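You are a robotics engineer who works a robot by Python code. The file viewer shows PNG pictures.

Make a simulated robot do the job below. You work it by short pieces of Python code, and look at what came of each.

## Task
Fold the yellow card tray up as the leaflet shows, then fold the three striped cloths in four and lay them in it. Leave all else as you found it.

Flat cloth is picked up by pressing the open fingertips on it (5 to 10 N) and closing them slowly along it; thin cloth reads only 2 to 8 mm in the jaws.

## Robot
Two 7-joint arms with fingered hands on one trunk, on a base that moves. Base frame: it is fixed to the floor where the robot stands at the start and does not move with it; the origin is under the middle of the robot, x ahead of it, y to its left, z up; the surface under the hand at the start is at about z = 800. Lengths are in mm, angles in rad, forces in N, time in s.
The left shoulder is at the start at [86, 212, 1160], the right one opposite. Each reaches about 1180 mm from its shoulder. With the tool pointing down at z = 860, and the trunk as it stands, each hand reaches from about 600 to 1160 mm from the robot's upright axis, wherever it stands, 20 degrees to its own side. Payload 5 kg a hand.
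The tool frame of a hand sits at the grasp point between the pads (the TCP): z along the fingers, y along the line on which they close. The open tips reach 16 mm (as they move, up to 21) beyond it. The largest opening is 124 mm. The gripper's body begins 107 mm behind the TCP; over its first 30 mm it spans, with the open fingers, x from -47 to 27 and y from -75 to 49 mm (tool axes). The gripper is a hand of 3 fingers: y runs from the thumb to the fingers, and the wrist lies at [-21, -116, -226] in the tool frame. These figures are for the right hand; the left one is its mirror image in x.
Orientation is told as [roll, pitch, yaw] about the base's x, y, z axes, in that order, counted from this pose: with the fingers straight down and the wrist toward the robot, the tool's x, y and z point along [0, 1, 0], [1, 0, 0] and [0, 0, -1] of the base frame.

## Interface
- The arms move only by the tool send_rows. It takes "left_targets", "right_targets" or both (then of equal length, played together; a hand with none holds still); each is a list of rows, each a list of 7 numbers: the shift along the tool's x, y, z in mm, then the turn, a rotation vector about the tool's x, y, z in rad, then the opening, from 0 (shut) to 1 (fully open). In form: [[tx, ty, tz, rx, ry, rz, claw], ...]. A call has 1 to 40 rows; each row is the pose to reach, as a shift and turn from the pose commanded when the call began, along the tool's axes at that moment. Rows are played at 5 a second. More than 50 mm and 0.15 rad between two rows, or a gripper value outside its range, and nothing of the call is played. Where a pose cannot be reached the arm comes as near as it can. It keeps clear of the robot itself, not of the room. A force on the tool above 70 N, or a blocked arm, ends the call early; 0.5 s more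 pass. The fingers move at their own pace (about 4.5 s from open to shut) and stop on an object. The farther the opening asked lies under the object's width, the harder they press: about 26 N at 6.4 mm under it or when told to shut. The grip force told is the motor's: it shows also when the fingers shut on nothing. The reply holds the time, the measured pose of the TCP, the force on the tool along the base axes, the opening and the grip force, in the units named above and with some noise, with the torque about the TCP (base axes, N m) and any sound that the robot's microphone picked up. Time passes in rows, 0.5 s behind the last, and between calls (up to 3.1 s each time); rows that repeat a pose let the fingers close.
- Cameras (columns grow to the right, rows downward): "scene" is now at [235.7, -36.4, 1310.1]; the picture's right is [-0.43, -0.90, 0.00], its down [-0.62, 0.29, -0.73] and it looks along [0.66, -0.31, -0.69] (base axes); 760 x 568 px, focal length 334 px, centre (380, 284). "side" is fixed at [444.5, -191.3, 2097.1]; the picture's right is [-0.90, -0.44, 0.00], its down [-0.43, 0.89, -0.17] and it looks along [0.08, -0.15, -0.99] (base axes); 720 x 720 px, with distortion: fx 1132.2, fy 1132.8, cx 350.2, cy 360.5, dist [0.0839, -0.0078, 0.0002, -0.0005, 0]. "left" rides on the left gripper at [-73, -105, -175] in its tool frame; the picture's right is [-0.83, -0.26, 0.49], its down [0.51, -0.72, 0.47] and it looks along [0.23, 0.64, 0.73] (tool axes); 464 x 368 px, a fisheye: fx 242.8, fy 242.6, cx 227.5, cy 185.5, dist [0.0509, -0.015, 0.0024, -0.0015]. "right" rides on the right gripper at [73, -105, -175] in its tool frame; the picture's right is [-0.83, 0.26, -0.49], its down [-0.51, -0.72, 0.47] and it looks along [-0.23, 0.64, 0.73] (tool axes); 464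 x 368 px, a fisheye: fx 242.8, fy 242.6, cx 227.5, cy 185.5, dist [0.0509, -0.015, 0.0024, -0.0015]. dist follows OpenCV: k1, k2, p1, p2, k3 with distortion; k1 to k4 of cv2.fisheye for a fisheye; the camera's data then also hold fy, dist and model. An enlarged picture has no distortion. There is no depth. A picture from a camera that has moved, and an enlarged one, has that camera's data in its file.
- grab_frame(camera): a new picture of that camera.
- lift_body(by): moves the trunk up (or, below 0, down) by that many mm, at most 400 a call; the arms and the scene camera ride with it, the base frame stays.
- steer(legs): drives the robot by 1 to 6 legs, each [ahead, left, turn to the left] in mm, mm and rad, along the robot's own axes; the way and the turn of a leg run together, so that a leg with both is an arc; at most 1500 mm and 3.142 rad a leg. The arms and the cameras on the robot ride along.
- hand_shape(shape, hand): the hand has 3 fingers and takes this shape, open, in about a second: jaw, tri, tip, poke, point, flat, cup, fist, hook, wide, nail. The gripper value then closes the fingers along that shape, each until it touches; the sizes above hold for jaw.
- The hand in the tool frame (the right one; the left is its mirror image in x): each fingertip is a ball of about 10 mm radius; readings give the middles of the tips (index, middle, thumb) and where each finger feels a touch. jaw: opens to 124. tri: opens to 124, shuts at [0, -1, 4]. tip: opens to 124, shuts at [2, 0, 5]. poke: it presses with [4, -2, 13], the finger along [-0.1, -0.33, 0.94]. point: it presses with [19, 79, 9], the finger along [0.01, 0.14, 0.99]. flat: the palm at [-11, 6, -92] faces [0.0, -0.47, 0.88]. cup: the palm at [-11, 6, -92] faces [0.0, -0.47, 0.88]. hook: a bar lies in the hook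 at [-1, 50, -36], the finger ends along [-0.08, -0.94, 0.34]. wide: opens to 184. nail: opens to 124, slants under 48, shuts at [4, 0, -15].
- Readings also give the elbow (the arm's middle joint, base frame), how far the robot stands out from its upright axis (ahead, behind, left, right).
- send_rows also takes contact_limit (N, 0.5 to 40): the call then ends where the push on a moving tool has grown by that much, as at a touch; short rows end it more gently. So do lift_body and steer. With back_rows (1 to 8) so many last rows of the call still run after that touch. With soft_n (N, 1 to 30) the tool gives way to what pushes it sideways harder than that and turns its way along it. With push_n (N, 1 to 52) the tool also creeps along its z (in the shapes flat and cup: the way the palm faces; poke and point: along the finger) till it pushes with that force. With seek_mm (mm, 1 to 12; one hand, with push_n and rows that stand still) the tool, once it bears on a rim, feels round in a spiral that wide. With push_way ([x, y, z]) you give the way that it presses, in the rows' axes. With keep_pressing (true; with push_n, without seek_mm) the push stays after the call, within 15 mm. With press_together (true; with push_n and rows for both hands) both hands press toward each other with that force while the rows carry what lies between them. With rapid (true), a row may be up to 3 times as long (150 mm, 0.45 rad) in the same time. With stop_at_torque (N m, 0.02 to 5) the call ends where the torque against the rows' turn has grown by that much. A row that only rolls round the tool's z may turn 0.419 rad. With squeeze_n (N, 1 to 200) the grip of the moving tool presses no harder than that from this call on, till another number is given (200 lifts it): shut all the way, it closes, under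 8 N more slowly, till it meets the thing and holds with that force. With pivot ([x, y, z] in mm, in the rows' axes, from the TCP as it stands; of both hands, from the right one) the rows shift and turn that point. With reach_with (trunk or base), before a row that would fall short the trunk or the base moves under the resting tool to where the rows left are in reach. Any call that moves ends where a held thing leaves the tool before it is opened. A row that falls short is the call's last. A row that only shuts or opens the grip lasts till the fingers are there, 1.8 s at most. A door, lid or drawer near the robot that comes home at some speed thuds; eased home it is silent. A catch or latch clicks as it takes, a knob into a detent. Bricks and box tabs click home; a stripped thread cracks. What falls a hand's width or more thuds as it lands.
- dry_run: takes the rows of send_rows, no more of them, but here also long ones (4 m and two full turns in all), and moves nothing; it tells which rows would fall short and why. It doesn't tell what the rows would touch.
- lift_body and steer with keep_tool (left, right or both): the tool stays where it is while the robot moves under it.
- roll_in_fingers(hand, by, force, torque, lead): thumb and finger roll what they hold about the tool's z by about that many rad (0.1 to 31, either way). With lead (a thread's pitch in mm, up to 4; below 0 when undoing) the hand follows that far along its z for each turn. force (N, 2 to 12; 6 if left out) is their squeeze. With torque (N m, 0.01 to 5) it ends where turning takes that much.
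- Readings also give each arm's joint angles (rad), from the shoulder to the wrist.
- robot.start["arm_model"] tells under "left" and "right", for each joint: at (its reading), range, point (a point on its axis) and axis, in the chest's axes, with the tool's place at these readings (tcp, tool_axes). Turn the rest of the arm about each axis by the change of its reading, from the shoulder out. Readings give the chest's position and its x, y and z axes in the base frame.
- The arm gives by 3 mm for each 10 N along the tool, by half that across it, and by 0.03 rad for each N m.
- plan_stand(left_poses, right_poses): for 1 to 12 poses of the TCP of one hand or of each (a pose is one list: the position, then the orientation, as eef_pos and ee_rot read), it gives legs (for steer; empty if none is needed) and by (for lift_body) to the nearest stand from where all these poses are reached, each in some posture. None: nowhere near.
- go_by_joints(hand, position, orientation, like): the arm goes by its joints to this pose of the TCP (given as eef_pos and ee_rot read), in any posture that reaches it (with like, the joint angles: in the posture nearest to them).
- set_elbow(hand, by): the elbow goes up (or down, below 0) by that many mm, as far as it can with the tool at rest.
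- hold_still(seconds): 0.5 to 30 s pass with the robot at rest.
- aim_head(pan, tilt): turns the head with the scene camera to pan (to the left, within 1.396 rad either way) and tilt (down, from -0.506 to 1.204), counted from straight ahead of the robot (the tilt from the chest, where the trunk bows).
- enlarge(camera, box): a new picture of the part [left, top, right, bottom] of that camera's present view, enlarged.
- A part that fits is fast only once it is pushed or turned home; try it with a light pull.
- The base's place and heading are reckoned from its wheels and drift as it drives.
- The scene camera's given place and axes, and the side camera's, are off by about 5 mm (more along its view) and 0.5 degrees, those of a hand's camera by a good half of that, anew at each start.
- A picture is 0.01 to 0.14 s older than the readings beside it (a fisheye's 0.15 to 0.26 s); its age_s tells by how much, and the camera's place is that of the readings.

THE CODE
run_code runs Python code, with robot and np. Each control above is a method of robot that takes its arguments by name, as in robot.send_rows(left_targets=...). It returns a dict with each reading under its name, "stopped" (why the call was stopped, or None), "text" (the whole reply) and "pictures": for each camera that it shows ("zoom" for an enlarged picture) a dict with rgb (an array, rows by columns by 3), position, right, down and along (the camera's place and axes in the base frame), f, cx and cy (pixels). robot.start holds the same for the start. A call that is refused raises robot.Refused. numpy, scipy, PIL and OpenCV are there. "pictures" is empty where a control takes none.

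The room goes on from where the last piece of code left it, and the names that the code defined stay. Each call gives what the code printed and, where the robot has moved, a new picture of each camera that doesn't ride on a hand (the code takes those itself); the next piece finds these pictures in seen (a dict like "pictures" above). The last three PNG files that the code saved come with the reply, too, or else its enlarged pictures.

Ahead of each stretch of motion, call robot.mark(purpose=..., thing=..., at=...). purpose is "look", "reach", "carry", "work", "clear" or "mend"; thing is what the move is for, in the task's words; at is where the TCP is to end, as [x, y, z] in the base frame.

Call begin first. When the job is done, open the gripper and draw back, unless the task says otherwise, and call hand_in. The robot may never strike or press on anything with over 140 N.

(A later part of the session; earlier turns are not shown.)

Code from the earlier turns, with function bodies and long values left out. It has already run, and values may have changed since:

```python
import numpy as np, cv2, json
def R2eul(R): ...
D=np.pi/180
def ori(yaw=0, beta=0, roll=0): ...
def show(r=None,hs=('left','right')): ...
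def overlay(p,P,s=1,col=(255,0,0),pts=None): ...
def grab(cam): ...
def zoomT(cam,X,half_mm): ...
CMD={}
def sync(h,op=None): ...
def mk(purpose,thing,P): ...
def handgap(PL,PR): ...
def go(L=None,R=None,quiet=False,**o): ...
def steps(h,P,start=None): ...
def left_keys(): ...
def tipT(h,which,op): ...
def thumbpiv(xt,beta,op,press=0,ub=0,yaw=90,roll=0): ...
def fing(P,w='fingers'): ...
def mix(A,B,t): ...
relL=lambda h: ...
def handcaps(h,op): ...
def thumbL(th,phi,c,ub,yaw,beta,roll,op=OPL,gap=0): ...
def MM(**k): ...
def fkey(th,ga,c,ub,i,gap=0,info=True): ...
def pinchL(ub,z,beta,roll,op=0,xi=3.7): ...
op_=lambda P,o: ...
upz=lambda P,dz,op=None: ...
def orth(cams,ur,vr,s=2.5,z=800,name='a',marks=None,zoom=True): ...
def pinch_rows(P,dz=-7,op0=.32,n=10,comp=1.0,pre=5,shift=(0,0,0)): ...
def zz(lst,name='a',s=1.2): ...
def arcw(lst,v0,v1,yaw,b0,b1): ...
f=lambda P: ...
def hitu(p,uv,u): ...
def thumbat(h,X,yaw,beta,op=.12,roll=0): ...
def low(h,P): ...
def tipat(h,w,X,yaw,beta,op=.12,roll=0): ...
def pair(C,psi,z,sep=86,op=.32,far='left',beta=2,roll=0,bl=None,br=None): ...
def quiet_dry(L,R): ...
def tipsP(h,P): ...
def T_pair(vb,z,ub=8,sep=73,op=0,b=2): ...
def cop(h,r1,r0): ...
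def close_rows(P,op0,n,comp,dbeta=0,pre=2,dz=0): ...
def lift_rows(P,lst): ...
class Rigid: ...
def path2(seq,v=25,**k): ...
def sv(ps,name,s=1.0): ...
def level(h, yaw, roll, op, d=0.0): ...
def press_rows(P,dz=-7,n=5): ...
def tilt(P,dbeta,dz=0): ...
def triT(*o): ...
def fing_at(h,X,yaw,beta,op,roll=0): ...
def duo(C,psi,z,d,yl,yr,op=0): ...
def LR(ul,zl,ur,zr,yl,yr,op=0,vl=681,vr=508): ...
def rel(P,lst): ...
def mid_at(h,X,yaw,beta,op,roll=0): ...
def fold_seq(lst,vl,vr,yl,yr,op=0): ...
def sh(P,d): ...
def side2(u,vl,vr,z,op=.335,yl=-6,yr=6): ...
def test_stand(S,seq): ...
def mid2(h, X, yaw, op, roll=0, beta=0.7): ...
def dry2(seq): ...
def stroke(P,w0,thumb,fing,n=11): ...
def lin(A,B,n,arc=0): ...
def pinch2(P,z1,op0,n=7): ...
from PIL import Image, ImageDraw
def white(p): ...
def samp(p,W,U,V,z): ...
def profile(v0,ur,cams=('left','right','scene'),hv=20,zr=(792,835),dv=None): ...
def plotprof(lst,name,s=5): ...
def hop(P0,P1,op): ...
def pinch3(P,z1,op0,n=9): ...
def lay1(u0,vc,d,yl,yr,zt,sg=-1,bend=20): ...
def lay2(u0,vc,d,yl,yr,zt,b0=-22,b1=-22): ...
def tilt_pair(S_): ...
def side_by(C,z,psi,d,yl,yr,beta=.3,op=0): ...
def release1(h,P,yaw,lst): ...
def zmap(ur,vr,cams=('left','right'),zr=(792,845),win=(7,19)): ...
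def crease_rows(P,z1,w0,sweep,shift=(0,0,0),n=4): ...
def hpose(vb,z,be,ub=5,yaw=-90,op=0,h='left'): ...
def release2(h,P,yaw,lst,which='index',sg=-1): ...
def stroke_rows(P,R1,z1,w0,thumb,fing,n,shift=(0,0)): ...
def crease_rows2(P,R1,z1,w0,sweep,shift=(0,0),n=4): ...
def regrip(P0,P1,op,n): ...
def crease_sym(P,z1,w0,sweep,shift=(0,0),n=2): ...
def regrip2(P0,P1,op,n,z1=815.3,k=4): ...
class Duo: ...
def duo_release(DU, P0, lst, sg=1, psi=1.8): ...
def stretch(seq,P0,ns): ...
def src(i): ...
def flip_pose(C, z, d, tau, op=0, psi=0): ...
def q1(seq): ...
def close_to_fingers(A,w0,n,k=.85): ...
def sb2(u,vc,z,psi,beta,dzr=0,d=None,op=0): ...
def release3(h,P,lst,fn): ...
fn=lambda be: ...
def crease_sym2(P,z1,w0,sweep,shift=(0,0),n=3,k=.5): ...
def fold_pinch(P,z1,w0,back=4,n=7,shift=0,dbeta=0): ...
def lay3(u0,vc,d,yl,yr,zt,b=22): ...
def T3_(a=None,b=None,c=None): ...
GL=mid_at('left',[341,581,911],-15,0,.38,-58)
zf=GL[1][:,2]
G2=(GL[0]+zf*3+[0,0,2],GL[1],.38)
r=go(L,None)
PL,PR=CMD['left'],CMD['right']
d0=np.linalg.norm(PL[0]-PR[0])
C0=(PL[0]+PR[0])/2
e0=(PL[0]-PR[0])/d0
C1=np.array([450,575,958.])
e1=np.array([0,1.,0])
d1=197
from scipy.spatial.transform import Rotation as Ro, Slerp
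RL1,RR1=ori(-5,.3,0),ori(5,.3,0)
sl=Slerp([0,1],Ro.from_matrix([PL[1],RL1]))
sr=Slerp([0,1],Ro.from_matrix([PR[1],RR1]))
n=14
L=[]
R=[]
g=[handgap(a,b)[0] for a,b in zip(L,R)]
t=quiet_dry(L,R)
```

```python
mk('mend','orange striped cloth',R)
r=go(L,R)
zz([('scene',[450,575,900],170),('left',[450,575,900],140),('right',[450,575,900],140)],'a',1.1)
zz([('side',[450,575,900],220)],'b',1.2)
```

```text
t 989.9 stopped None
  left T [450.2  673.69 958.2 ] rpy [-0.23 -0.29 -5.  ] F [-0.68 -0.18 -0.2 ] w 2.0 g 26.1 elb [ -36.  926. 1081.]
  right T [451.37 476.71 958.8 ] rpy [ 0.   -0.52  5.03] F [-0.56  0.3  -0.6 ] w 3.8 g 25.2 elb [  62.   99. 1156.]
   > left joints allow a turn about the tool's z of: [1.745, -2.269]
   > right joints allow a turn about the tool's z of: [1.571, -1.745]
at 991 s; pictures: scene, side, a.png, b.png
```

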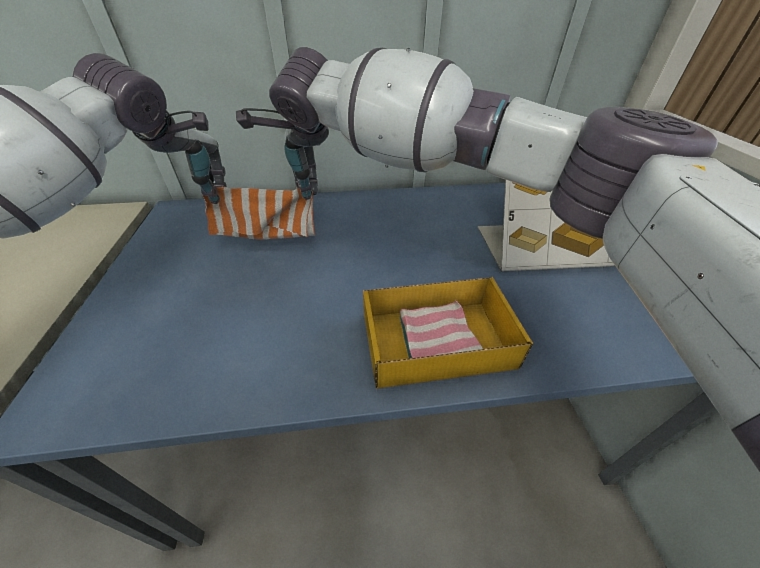

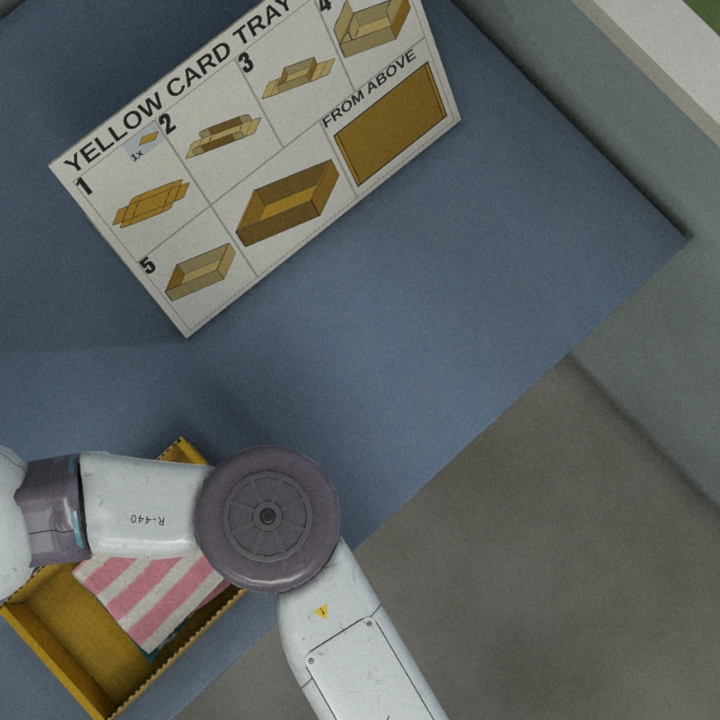

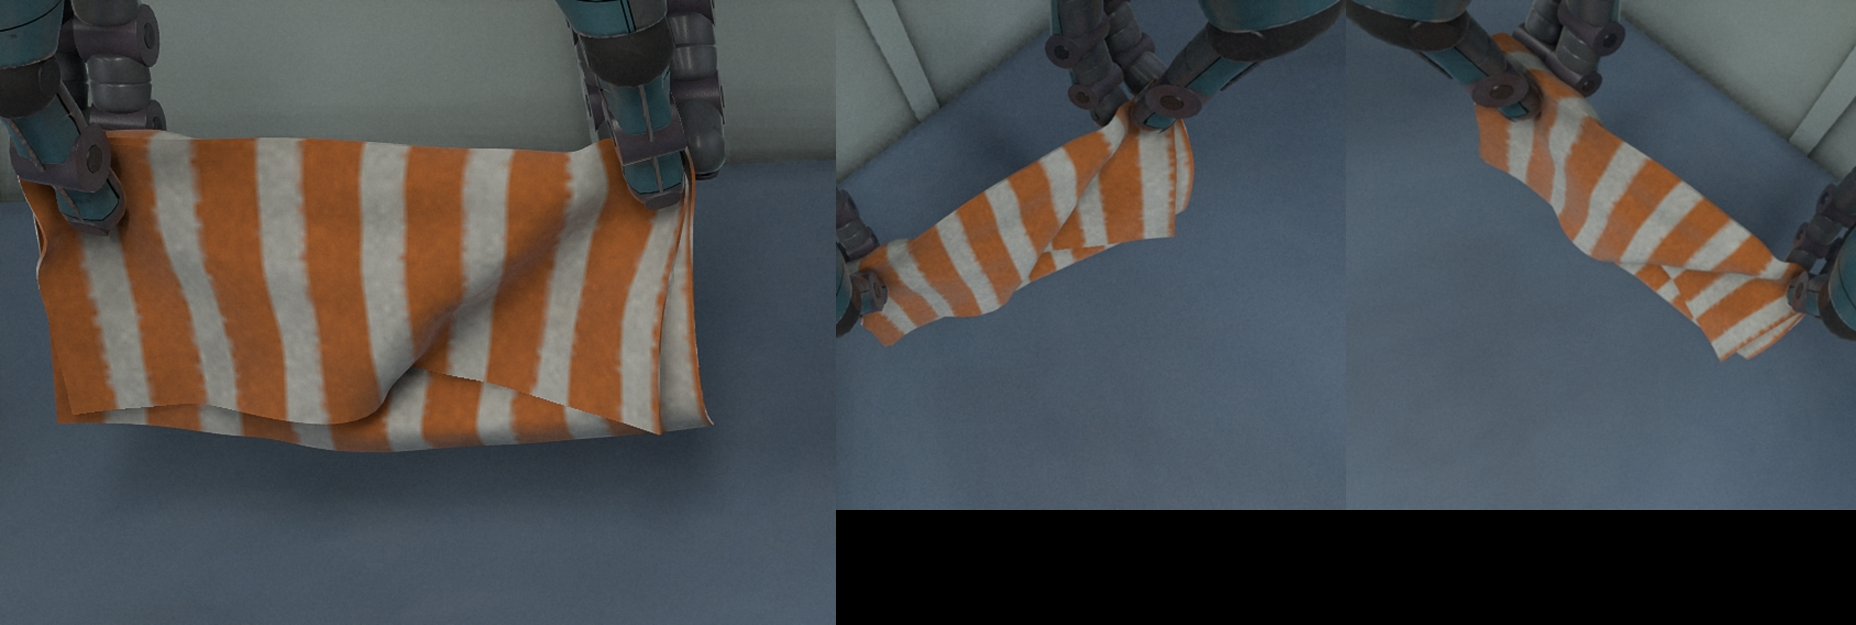

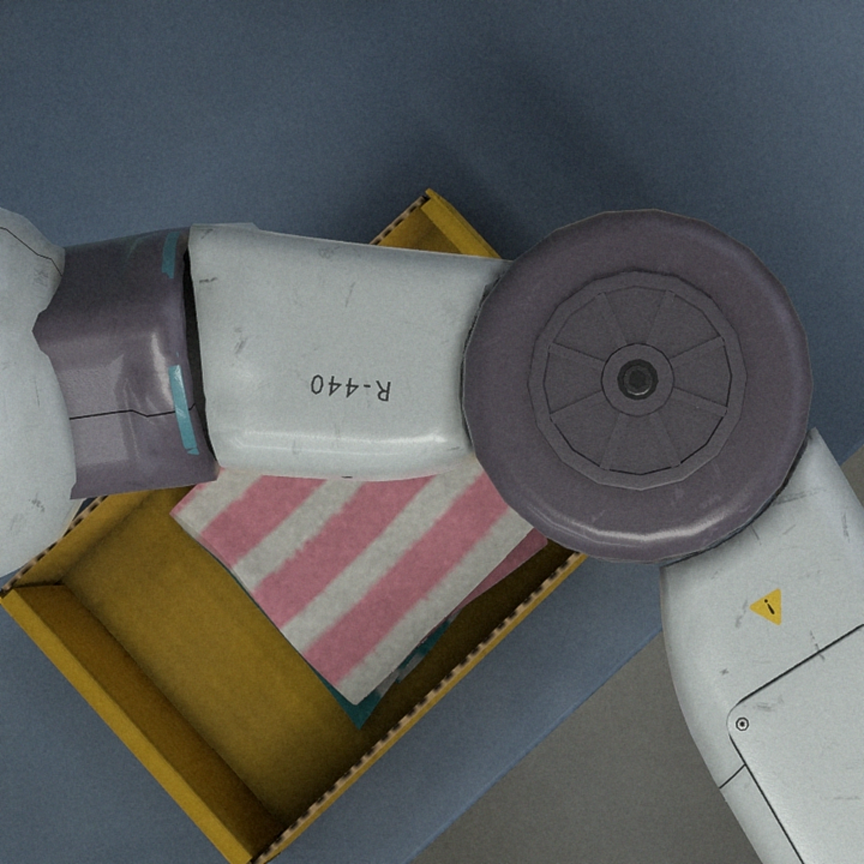

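```python
ps=zoomT('scene',[450,575,900],170); pl_=zoomT('left',[450,560,890],140); pr_=zoomT('right',[450,590,890],140)
Image.fromarray(np.hstack([overlay(p,{},2) for p in (pl_,pr_)])).save('a.png')
zz([('scene',[450,685,905],75),('scene',[450,470,900],75)],'b',1.25)
zz([('left',[450,690,905],70),('right',[450,470,890],70)],'c',2)
```

```text
at 991 s; pictures: a.png, b.png, c.png
```

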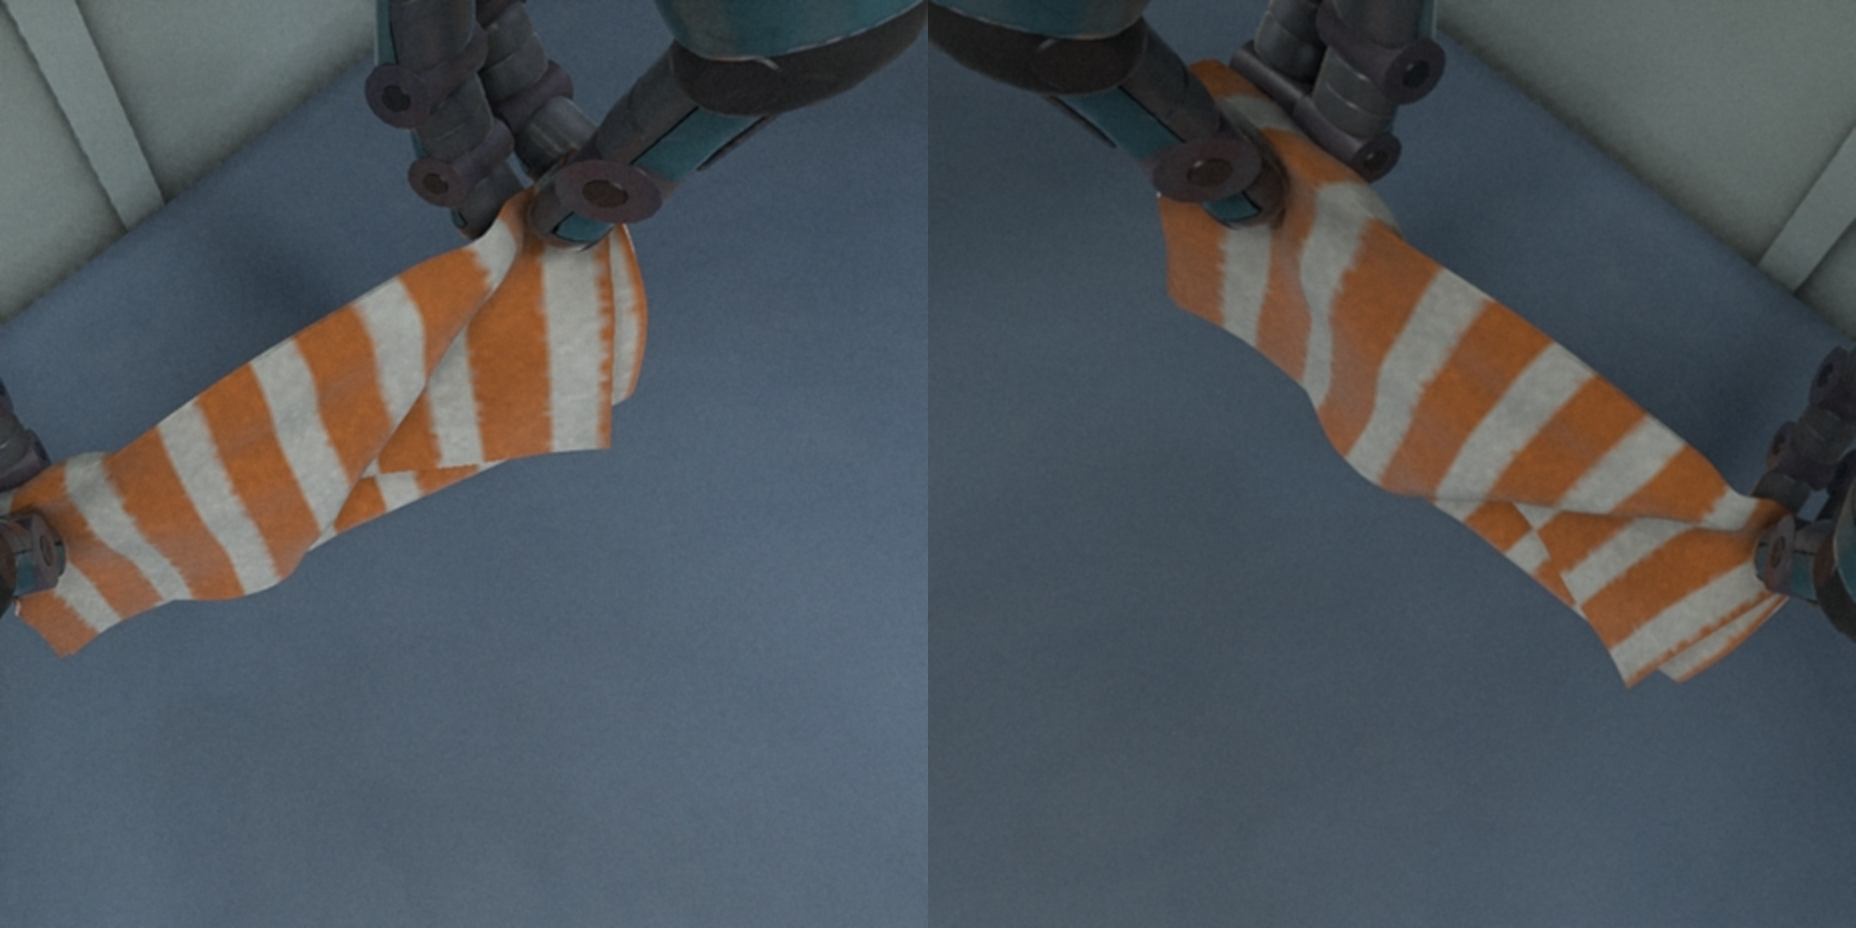

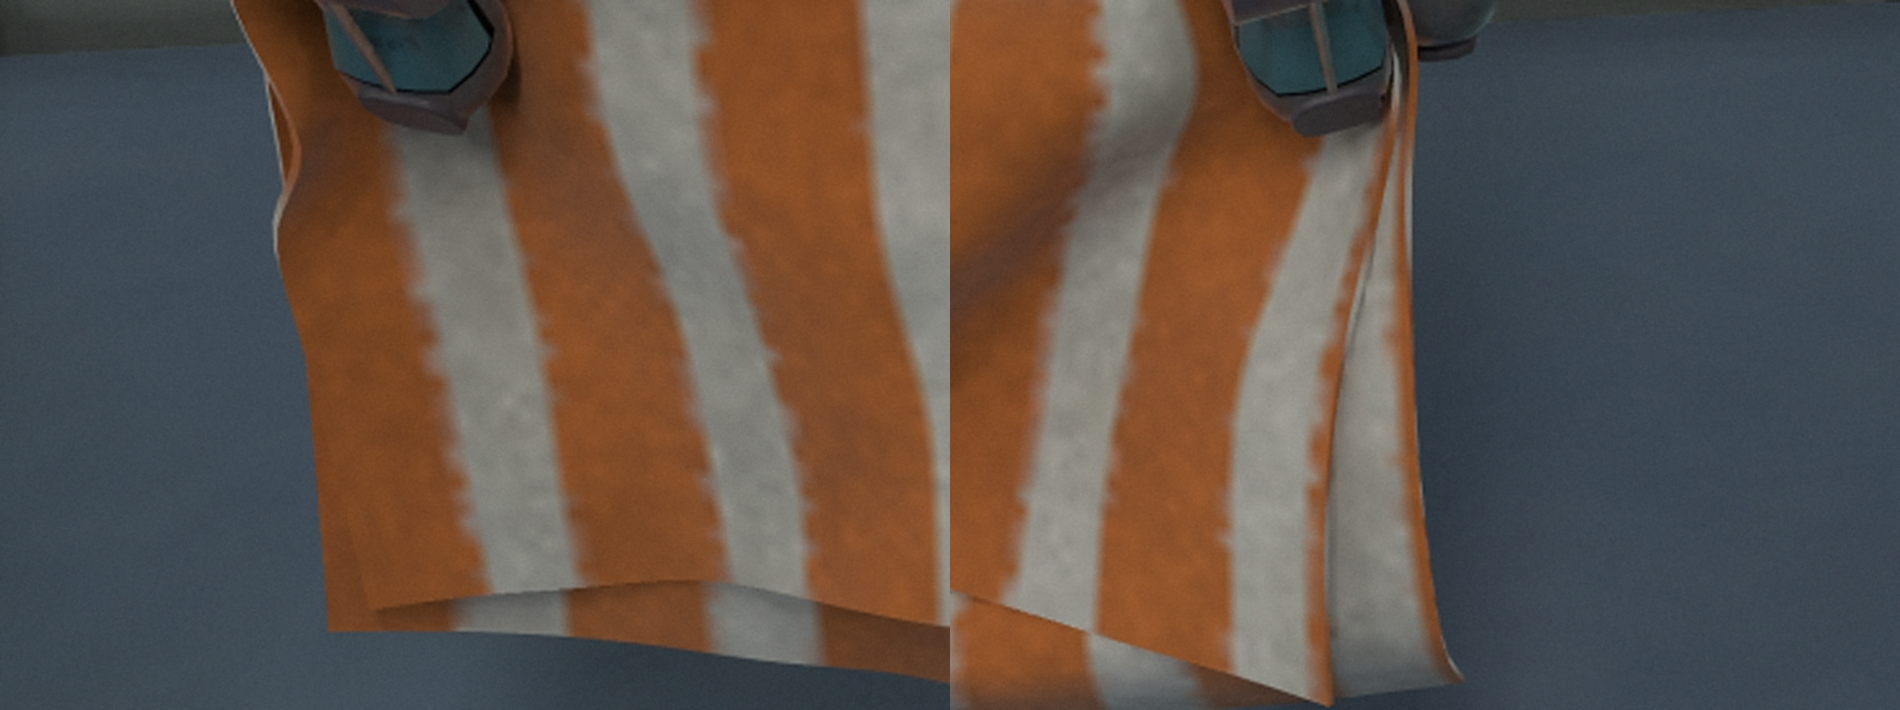

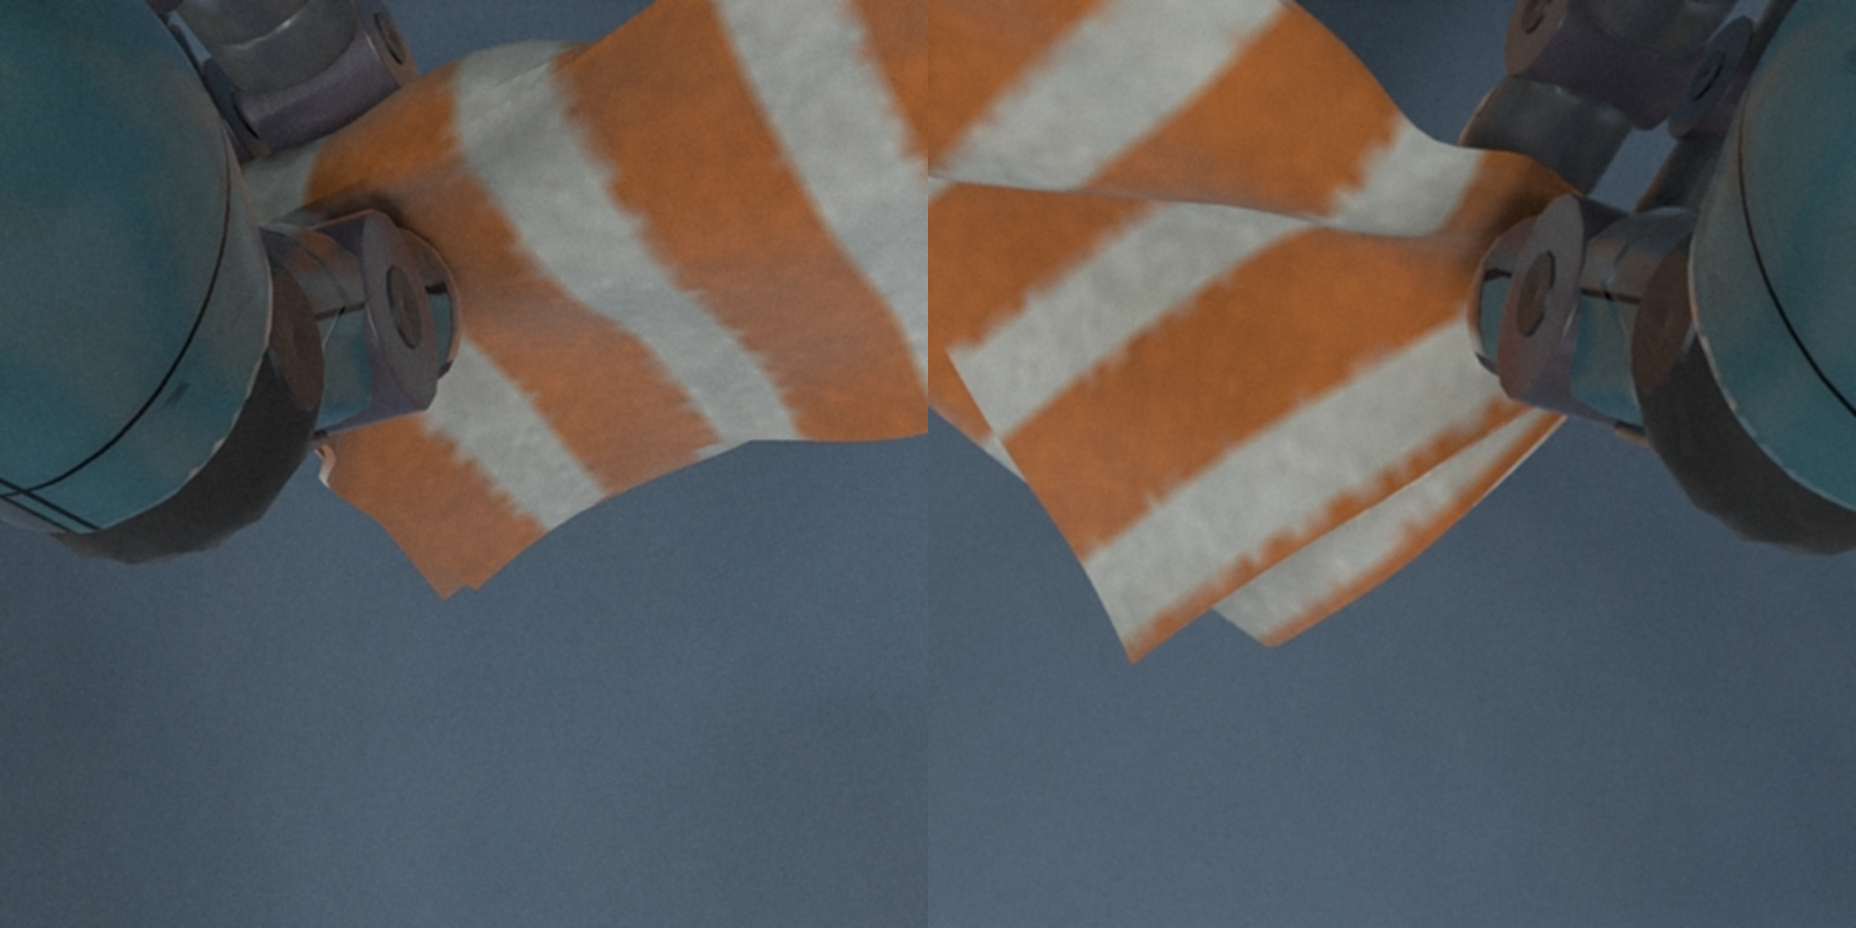

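```python
def T3b(a=None,b=None,c=None):
    o=[]
    if a: o.append((ps,np.array(a)/1.1))
    if b: o.append((pl_,np.array(b)/2))
    if c: o.append((pr_,np.array([c[0]-928,c[1]])/2))
    return triT(*o)
print('A left',T3b((72,415),(74,654),None))
print('B left',T3b((56,423),(63,657),(1172,298)))
print('A right',T3b((660,434),(610,448),(1629,687)))
print('B right',T3b((712,424),(632,398),(1680,682)))
print('A w4 bottom l',T3b((287,420),(240,596),(1348,460)),'r',T3b((328,424),(280,583),(1380,483)))
print('top w3',T3b((258,139),(160,428),(1442,268)),T3b((363,143),(250,362),(1553,343)),T3b((466,148),(353,304),(1650,414)))
print('top left corner',T3b((105,130),None,(1197,62)))
```

```text
A left (array([438.8, 707.9, 871.5]), [0.3, 0.3])
B left (array([443.6, 716.3, 864.9]), [0.4, 0.9, 1.0])
A right (array([404.3, 487.5, 869.1]), [0.1, 1.6, 1.6])
B right (array([416.1, 467.8, 865.4]), [1.5, 2.2, 2.4])
A w4 bottom l (array([424. , 626.8, 872.1]), [0.9, 2.2, 1.4]) r (array([421.5, 611.4, 871.4]), [0.4, 1.9, 1.7])
top w3 (array([448.5, 614.6, 973.8]), [0.7, 0.8, 1.1]) (array([453.2, 579.7, 968.4]), [0.5, 0.6, 0.6]) (array([452.8, 543.8, 965. ]), [1.1, 1.0, 1.4])
top left corner (array([439.3, 666.6, 992.1]), [9.9, 9.9])
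at 991 s; pictures: none, as the robot has not moved
```

```python
YL,YR=-5,5
seq=[side_by((480,575),945,0,197,YL,YR,12),side_by((505,575),918,0,197,YL,YR,22)]
L,R=path2(seq,v=14)
rest=[side_by((u,575),z,0,197,YL,YR,22) for u,z in[(495,893),(468,886),(425,883),(388,868),(355,845),(333,829),(320,824)]]
print(len(L),[handgap(*s)[0] for s in seq+rest],q1(seq+rest))
t=quiet_dry(L,R); print(t)
if t.startswith('every'):
    mk('mend','orange striped cloth',R)
    r=go(L,R)
    ps=zoomT('scene',[500,575,870],170); pl_=zoomT('left',[500,560,860],140); pr_=zoomT('right',[500,590,860],140)
    Image.fromarray(np.hstack([overlay(p,{},1.1)[:510] for p in (ps,pl_,pr_)])).save('a.png')
```

```text
7 [np.float64(14.4), np.float64(14.4), np.float64(14.4), np.float64(14.4), np.float64(14.4), np.float64(14.4), np.float64(14.4), np.float64(14.4), np.float64(14.4)] every row is in reach
every row is in reach
t 992.5 stopped None
  left T [504.94 673.58 917.8 ] rpy [  1.6  -21.89  -5.4 ] F [-0.37 -0.16 -0.3 ] w 1.2 g 26.3 elb [ -60.  936. 1030.]
  right T [505.95 476.98 918.8 ] rpy [ -2.01 -22.17   5.54] F [-0.96 -0.3  -0.7 ] w 3.8 g 25.7 elb [  58.   86. 1113.]
   > left joints allow a turn about the tool's z of: [2.269, -1.745]
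   > right joints allow a turn about the tool's z of: [1.92, -0.698]
at 993 s; pictures: scene, side, a.png
```

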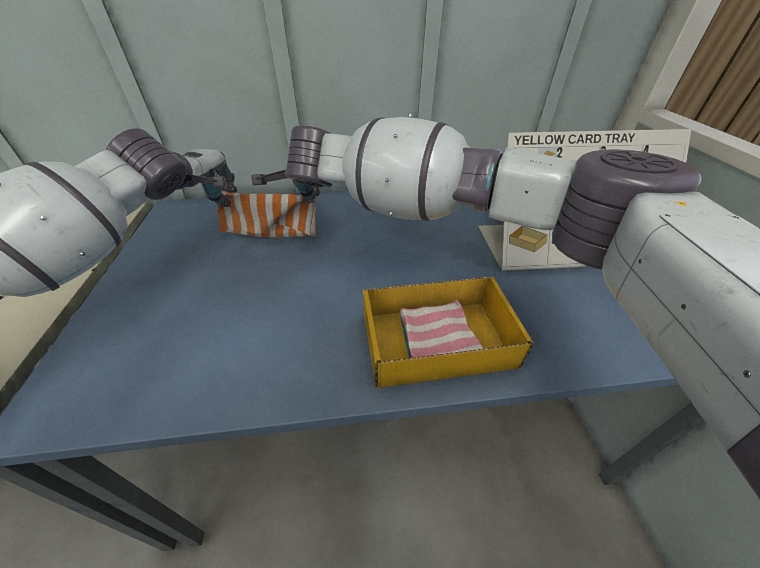

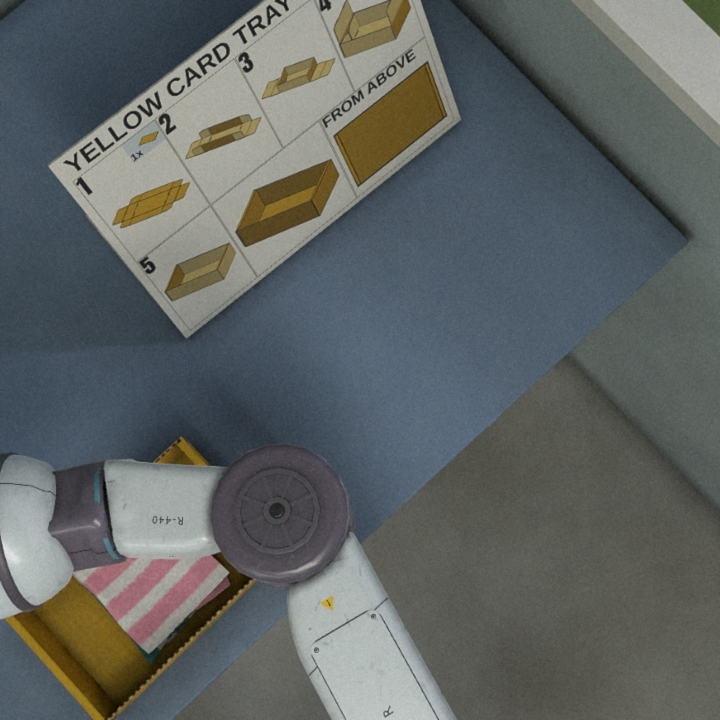

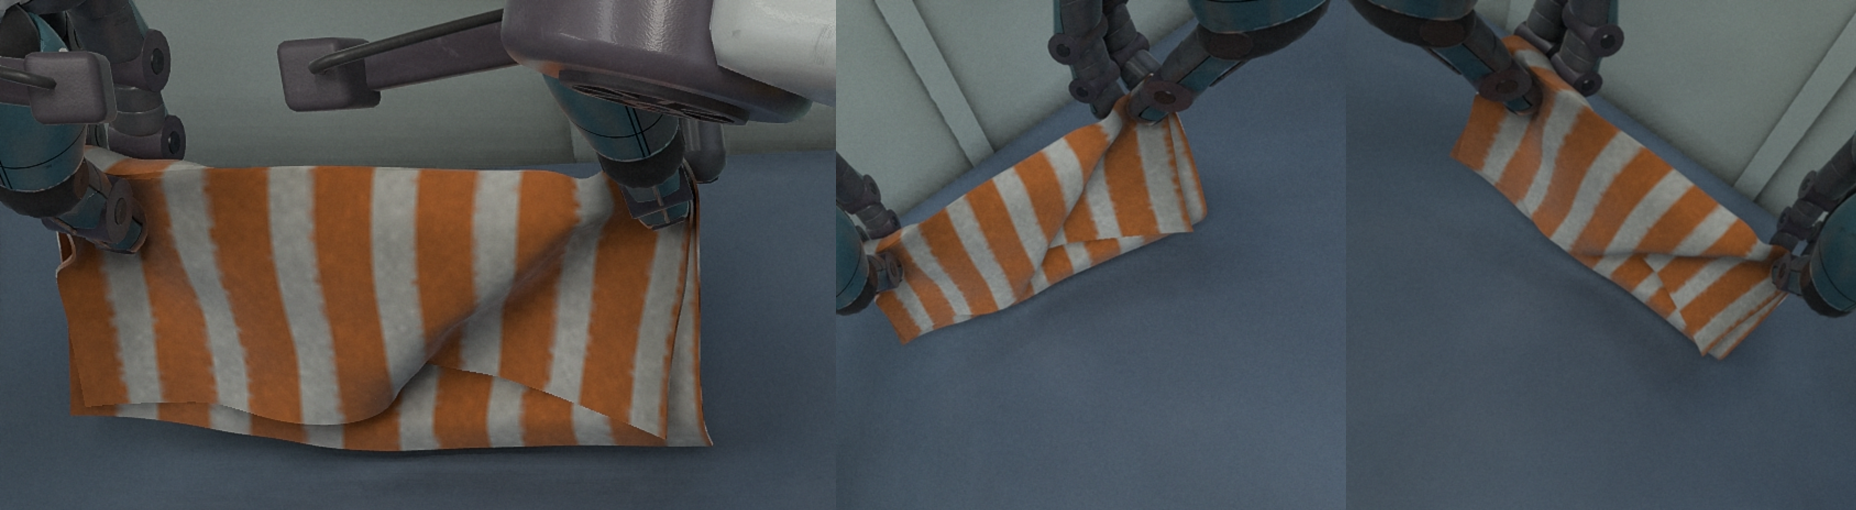

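```python
print('A left',T3_((86,406),(913,338),None))
print('B left',T3_((71,414),(904,343),(1451,152)))
print('A right',T3_((666,438),(1192,231),(1703,353)))
print('B right',T3_((712,444),(1205,216),(1722,357)))
print('A w4',T3_((303,421),(997,307),(1552,238)),T3_((342,424),(1015,300),(1570,250)))
print('B w',T3_((400,450),(1073,268),(1640,293)))
```

```text
A left (array([502.4, 705. , 836. ]), [2.3, 2.3])
B left (array([509.3, 716.6, 829.7]), [0.9, 1.4, 2.2])
A right (array([477.8, 488.2, 821. ]), [0.3, 2.1, 2.2])
B right (array([487.1, 470.3, 812.7]), [2.1, 2.0, 3.1])
A w4 (array([494.4, 626.9, 828.1]), [0.3, 0.6, 0.4]) (array([493.6, 612.3, 826.4]), [0.0, 0.9, 1.0])
B w (array([478.9, 568.5, 835.4]), [21.7, 6.0, 16.7])
at 993 s; pictures: none, as the robot has not moved
```

```python
d1=197
wp=[(495,903,-5),(476,892,-10),(450,887,-11),(415,882,-10),(383,866,-7),(355,846,-4),(335,830,-1),(322,824,0)]
seq=[sb2(u,575,z,0,22,dz) for u,z,dz in wp]
L,R=path2(seq,v=11); t=quiet_dry(L,R); print(len(L),t)
if t.startswith('every'):
    mk('mend','orange striped cloth',R)
    r=go(L,R)
    zz([('scene',[380,575,810],170),('left',[380,560,810],140),('right',[380,590,810],140)],'a',1.1)
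```

```text
22 every row is in reach
t 997.8 stopped None
  left T [322.13 672.59 823.4 ] rpy [  1.6  -21.89  -5.23] F [-0.24 -0.21 -0.1 ] w 1.2 g 26.1 elb [-180. 1019.  994.]
  right T [323.5  476.68 823.7 ] rpy [ -2.01 -22.17   5.54] F [-1.05 -0.34 -0.7 ] w 3.8 g 26.0 elb [  25.   20. 1056.]
   > left joints allow a turn about the tool's z of: [3.84, -1.396]
   > right joints allow a turn about the tool's z of: [1.745, -1.222]
at 998 s; pictures: scene, side, a.png
```

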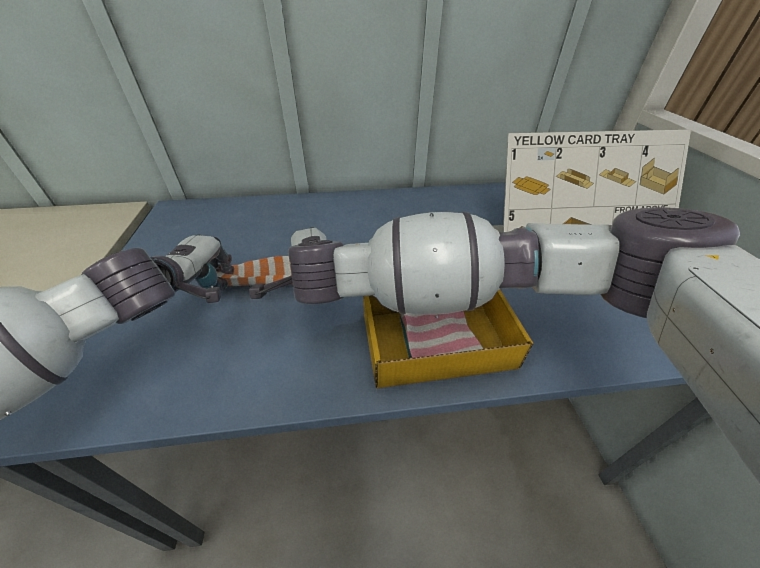

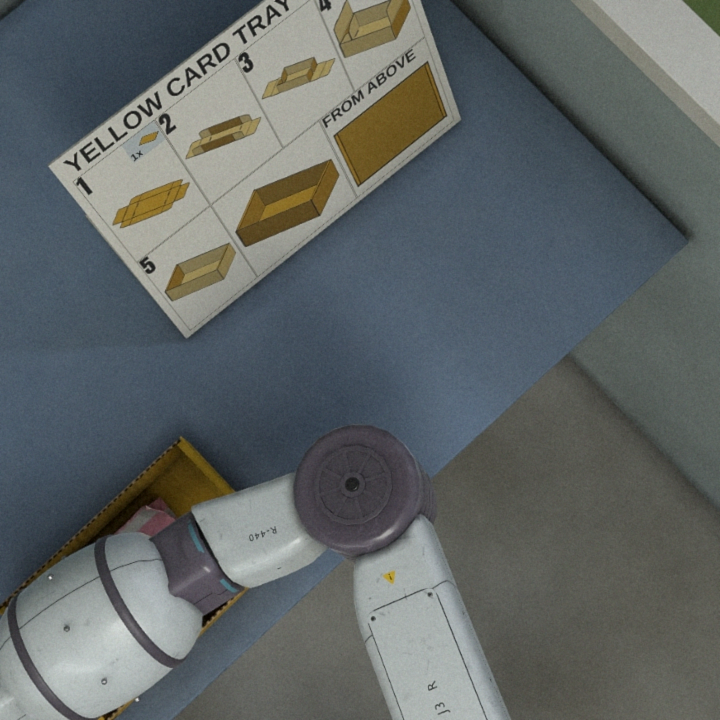

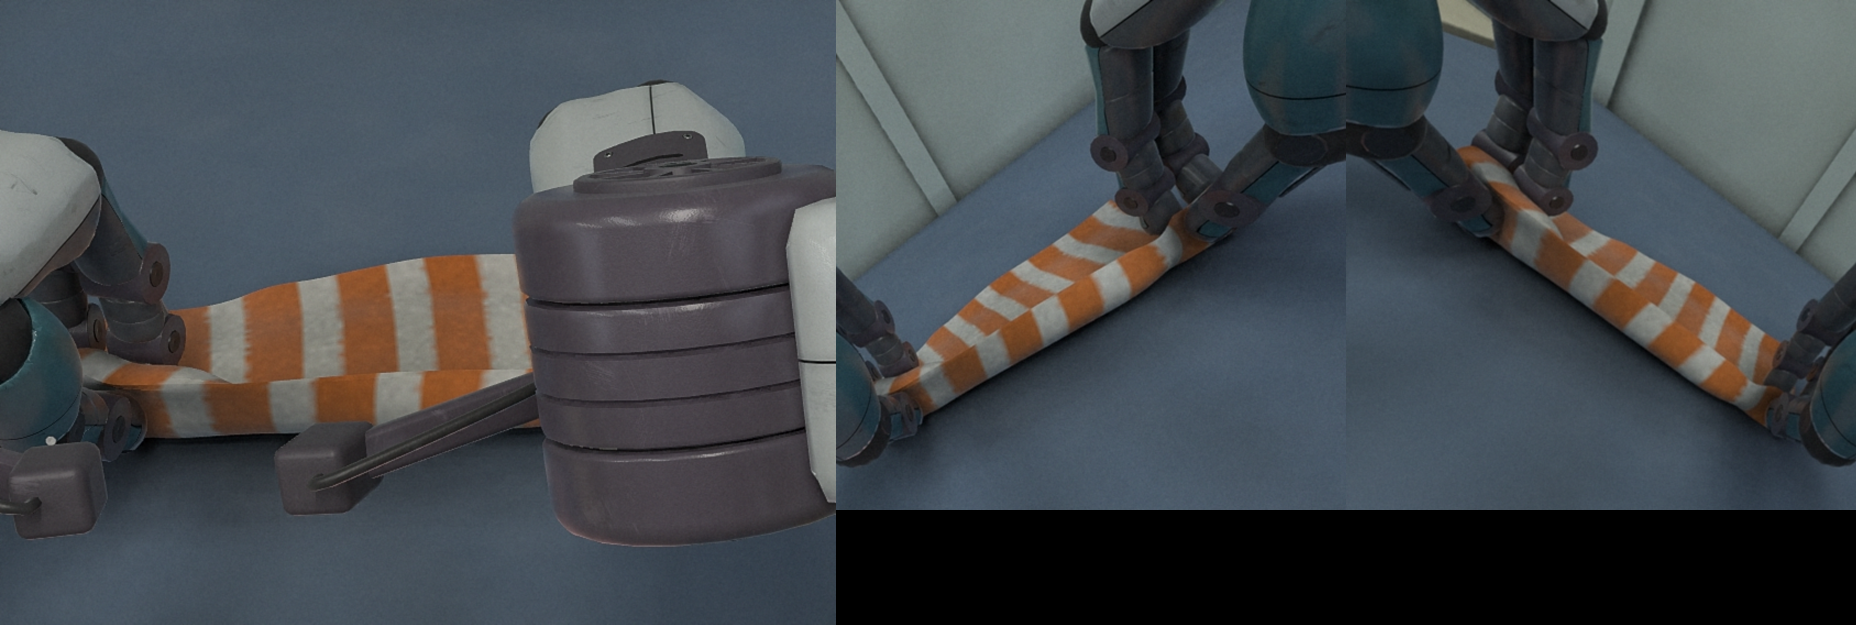

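```python
lst=[(0,0,.09,20),(0,0,.16,16),(1,0,.22,11),(6,-2,.25,6),(14,-2,.26,2),(20,3,.26,0),(20,18,.26,0),(12,38,.26,0)]
a=release2('left',CMD['left'],YL,lst); b=release2('right',CMD['right'],YR,lst)
seq=list(zip(a,b))
L,R=stretch(seq,(CMD['left'],CMD['right']),[2,2,1,1,1,1,1,1])
seq2=[((np.array([340,690,885.]),ori(-8,.5,0),.28),(np.array([345,462,885.]),ori(8,.5,0),.28))]
L+=lin(L[-1],seq2[0][0],3); R+=lin(R[-1],seq2[0][1],3)
t=quiet_dry(L,R); print(len(L),t,min(handgap(x,y)[0] for x,y in zip(L,R)))
if t.startswith('every'):
    mk('clear','orange striped cloth',R)
    r=go(L,R)
    zz([('scene',[380,575,810],170),('left',[380,600,810],140),('right',[380,550,810],140)],'a',1.1)
    orth(['scene','left','right'],(270,490),(430,740),2,803,'b')
```

```text
13 every row is in reach 18.5
t 1000.9 stopped None
  left T [340.8  690.24 884.  ] rpy [-0.17 -0.46 -7.81] F [-0.18 -0.08 -0.1 ] w 33.9 g 0.1 elb [-119.  998. 1048.]
  right T [346.96 462.23 885.3 ] rpy [-0.11 -0.69  7.83] F [-0.62  0.17 -0.8 ] w 33.1 g 0.1 elb [  38.   27. 1116.]
   > left joints allow a turn about the tool's z of: [3.316, -2.443]
   > right joints allow a turn about the tool's z of: [2.269, -3.491]
at 1001 s; pictures: scene, side, a.png, b.png
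```

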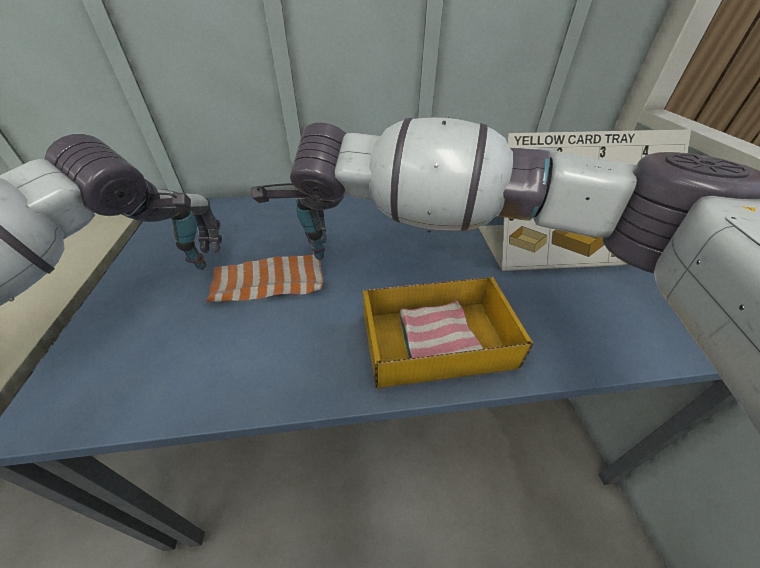

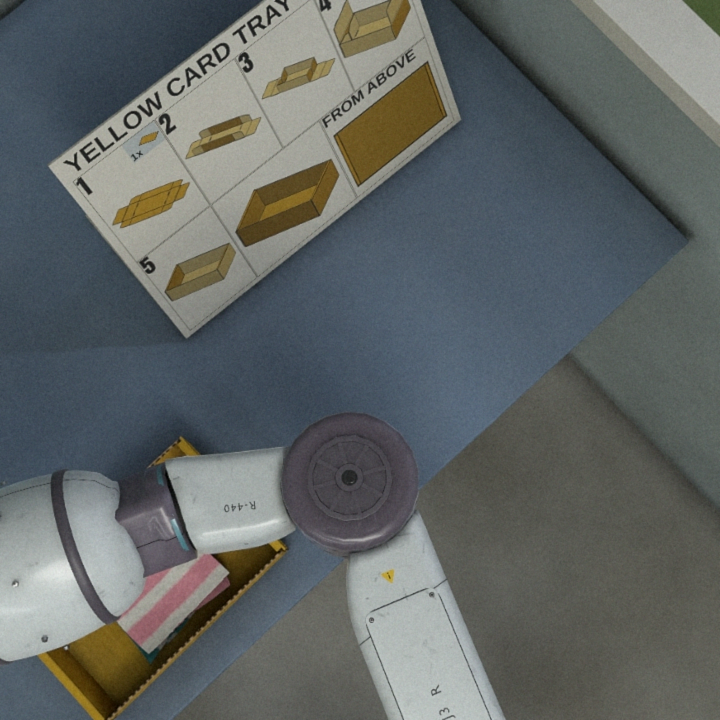

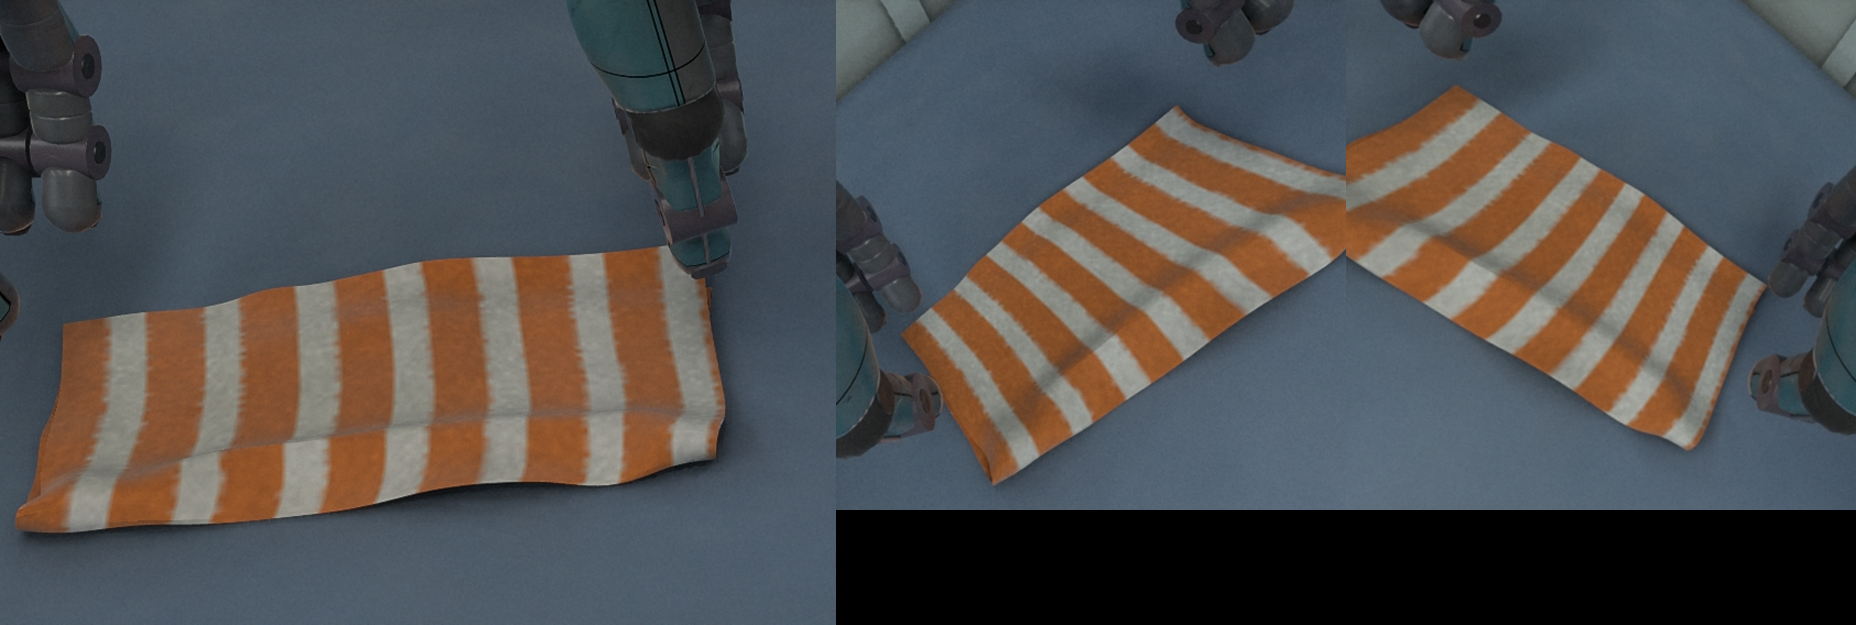

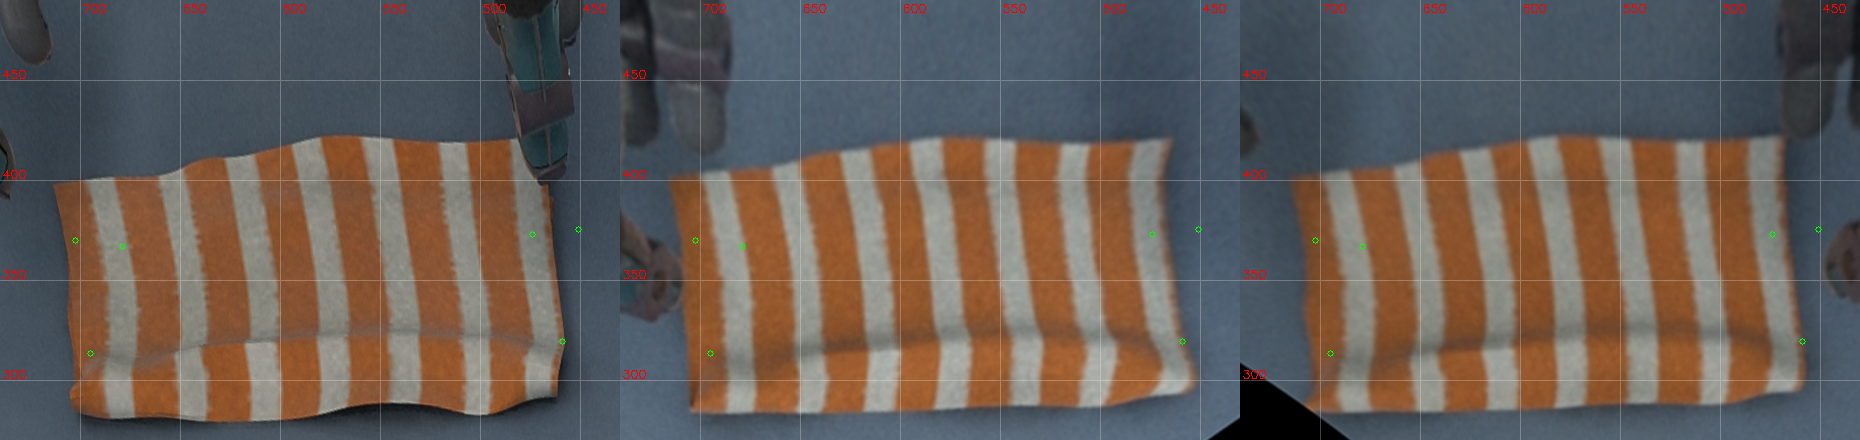

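```python
zz([('scene',[345,705,805],65),('scene',[355,465,805],65)],'a',1.25)
zz([('left',[345,705,805],70),('right',[355,465,805],70)],'b',2)
zz([('right',[345,705,805],75),('left',[355,465,805],75)],'c',2)
```

```text
at 1001 s; pictures: a.png, b.png, c.png
```

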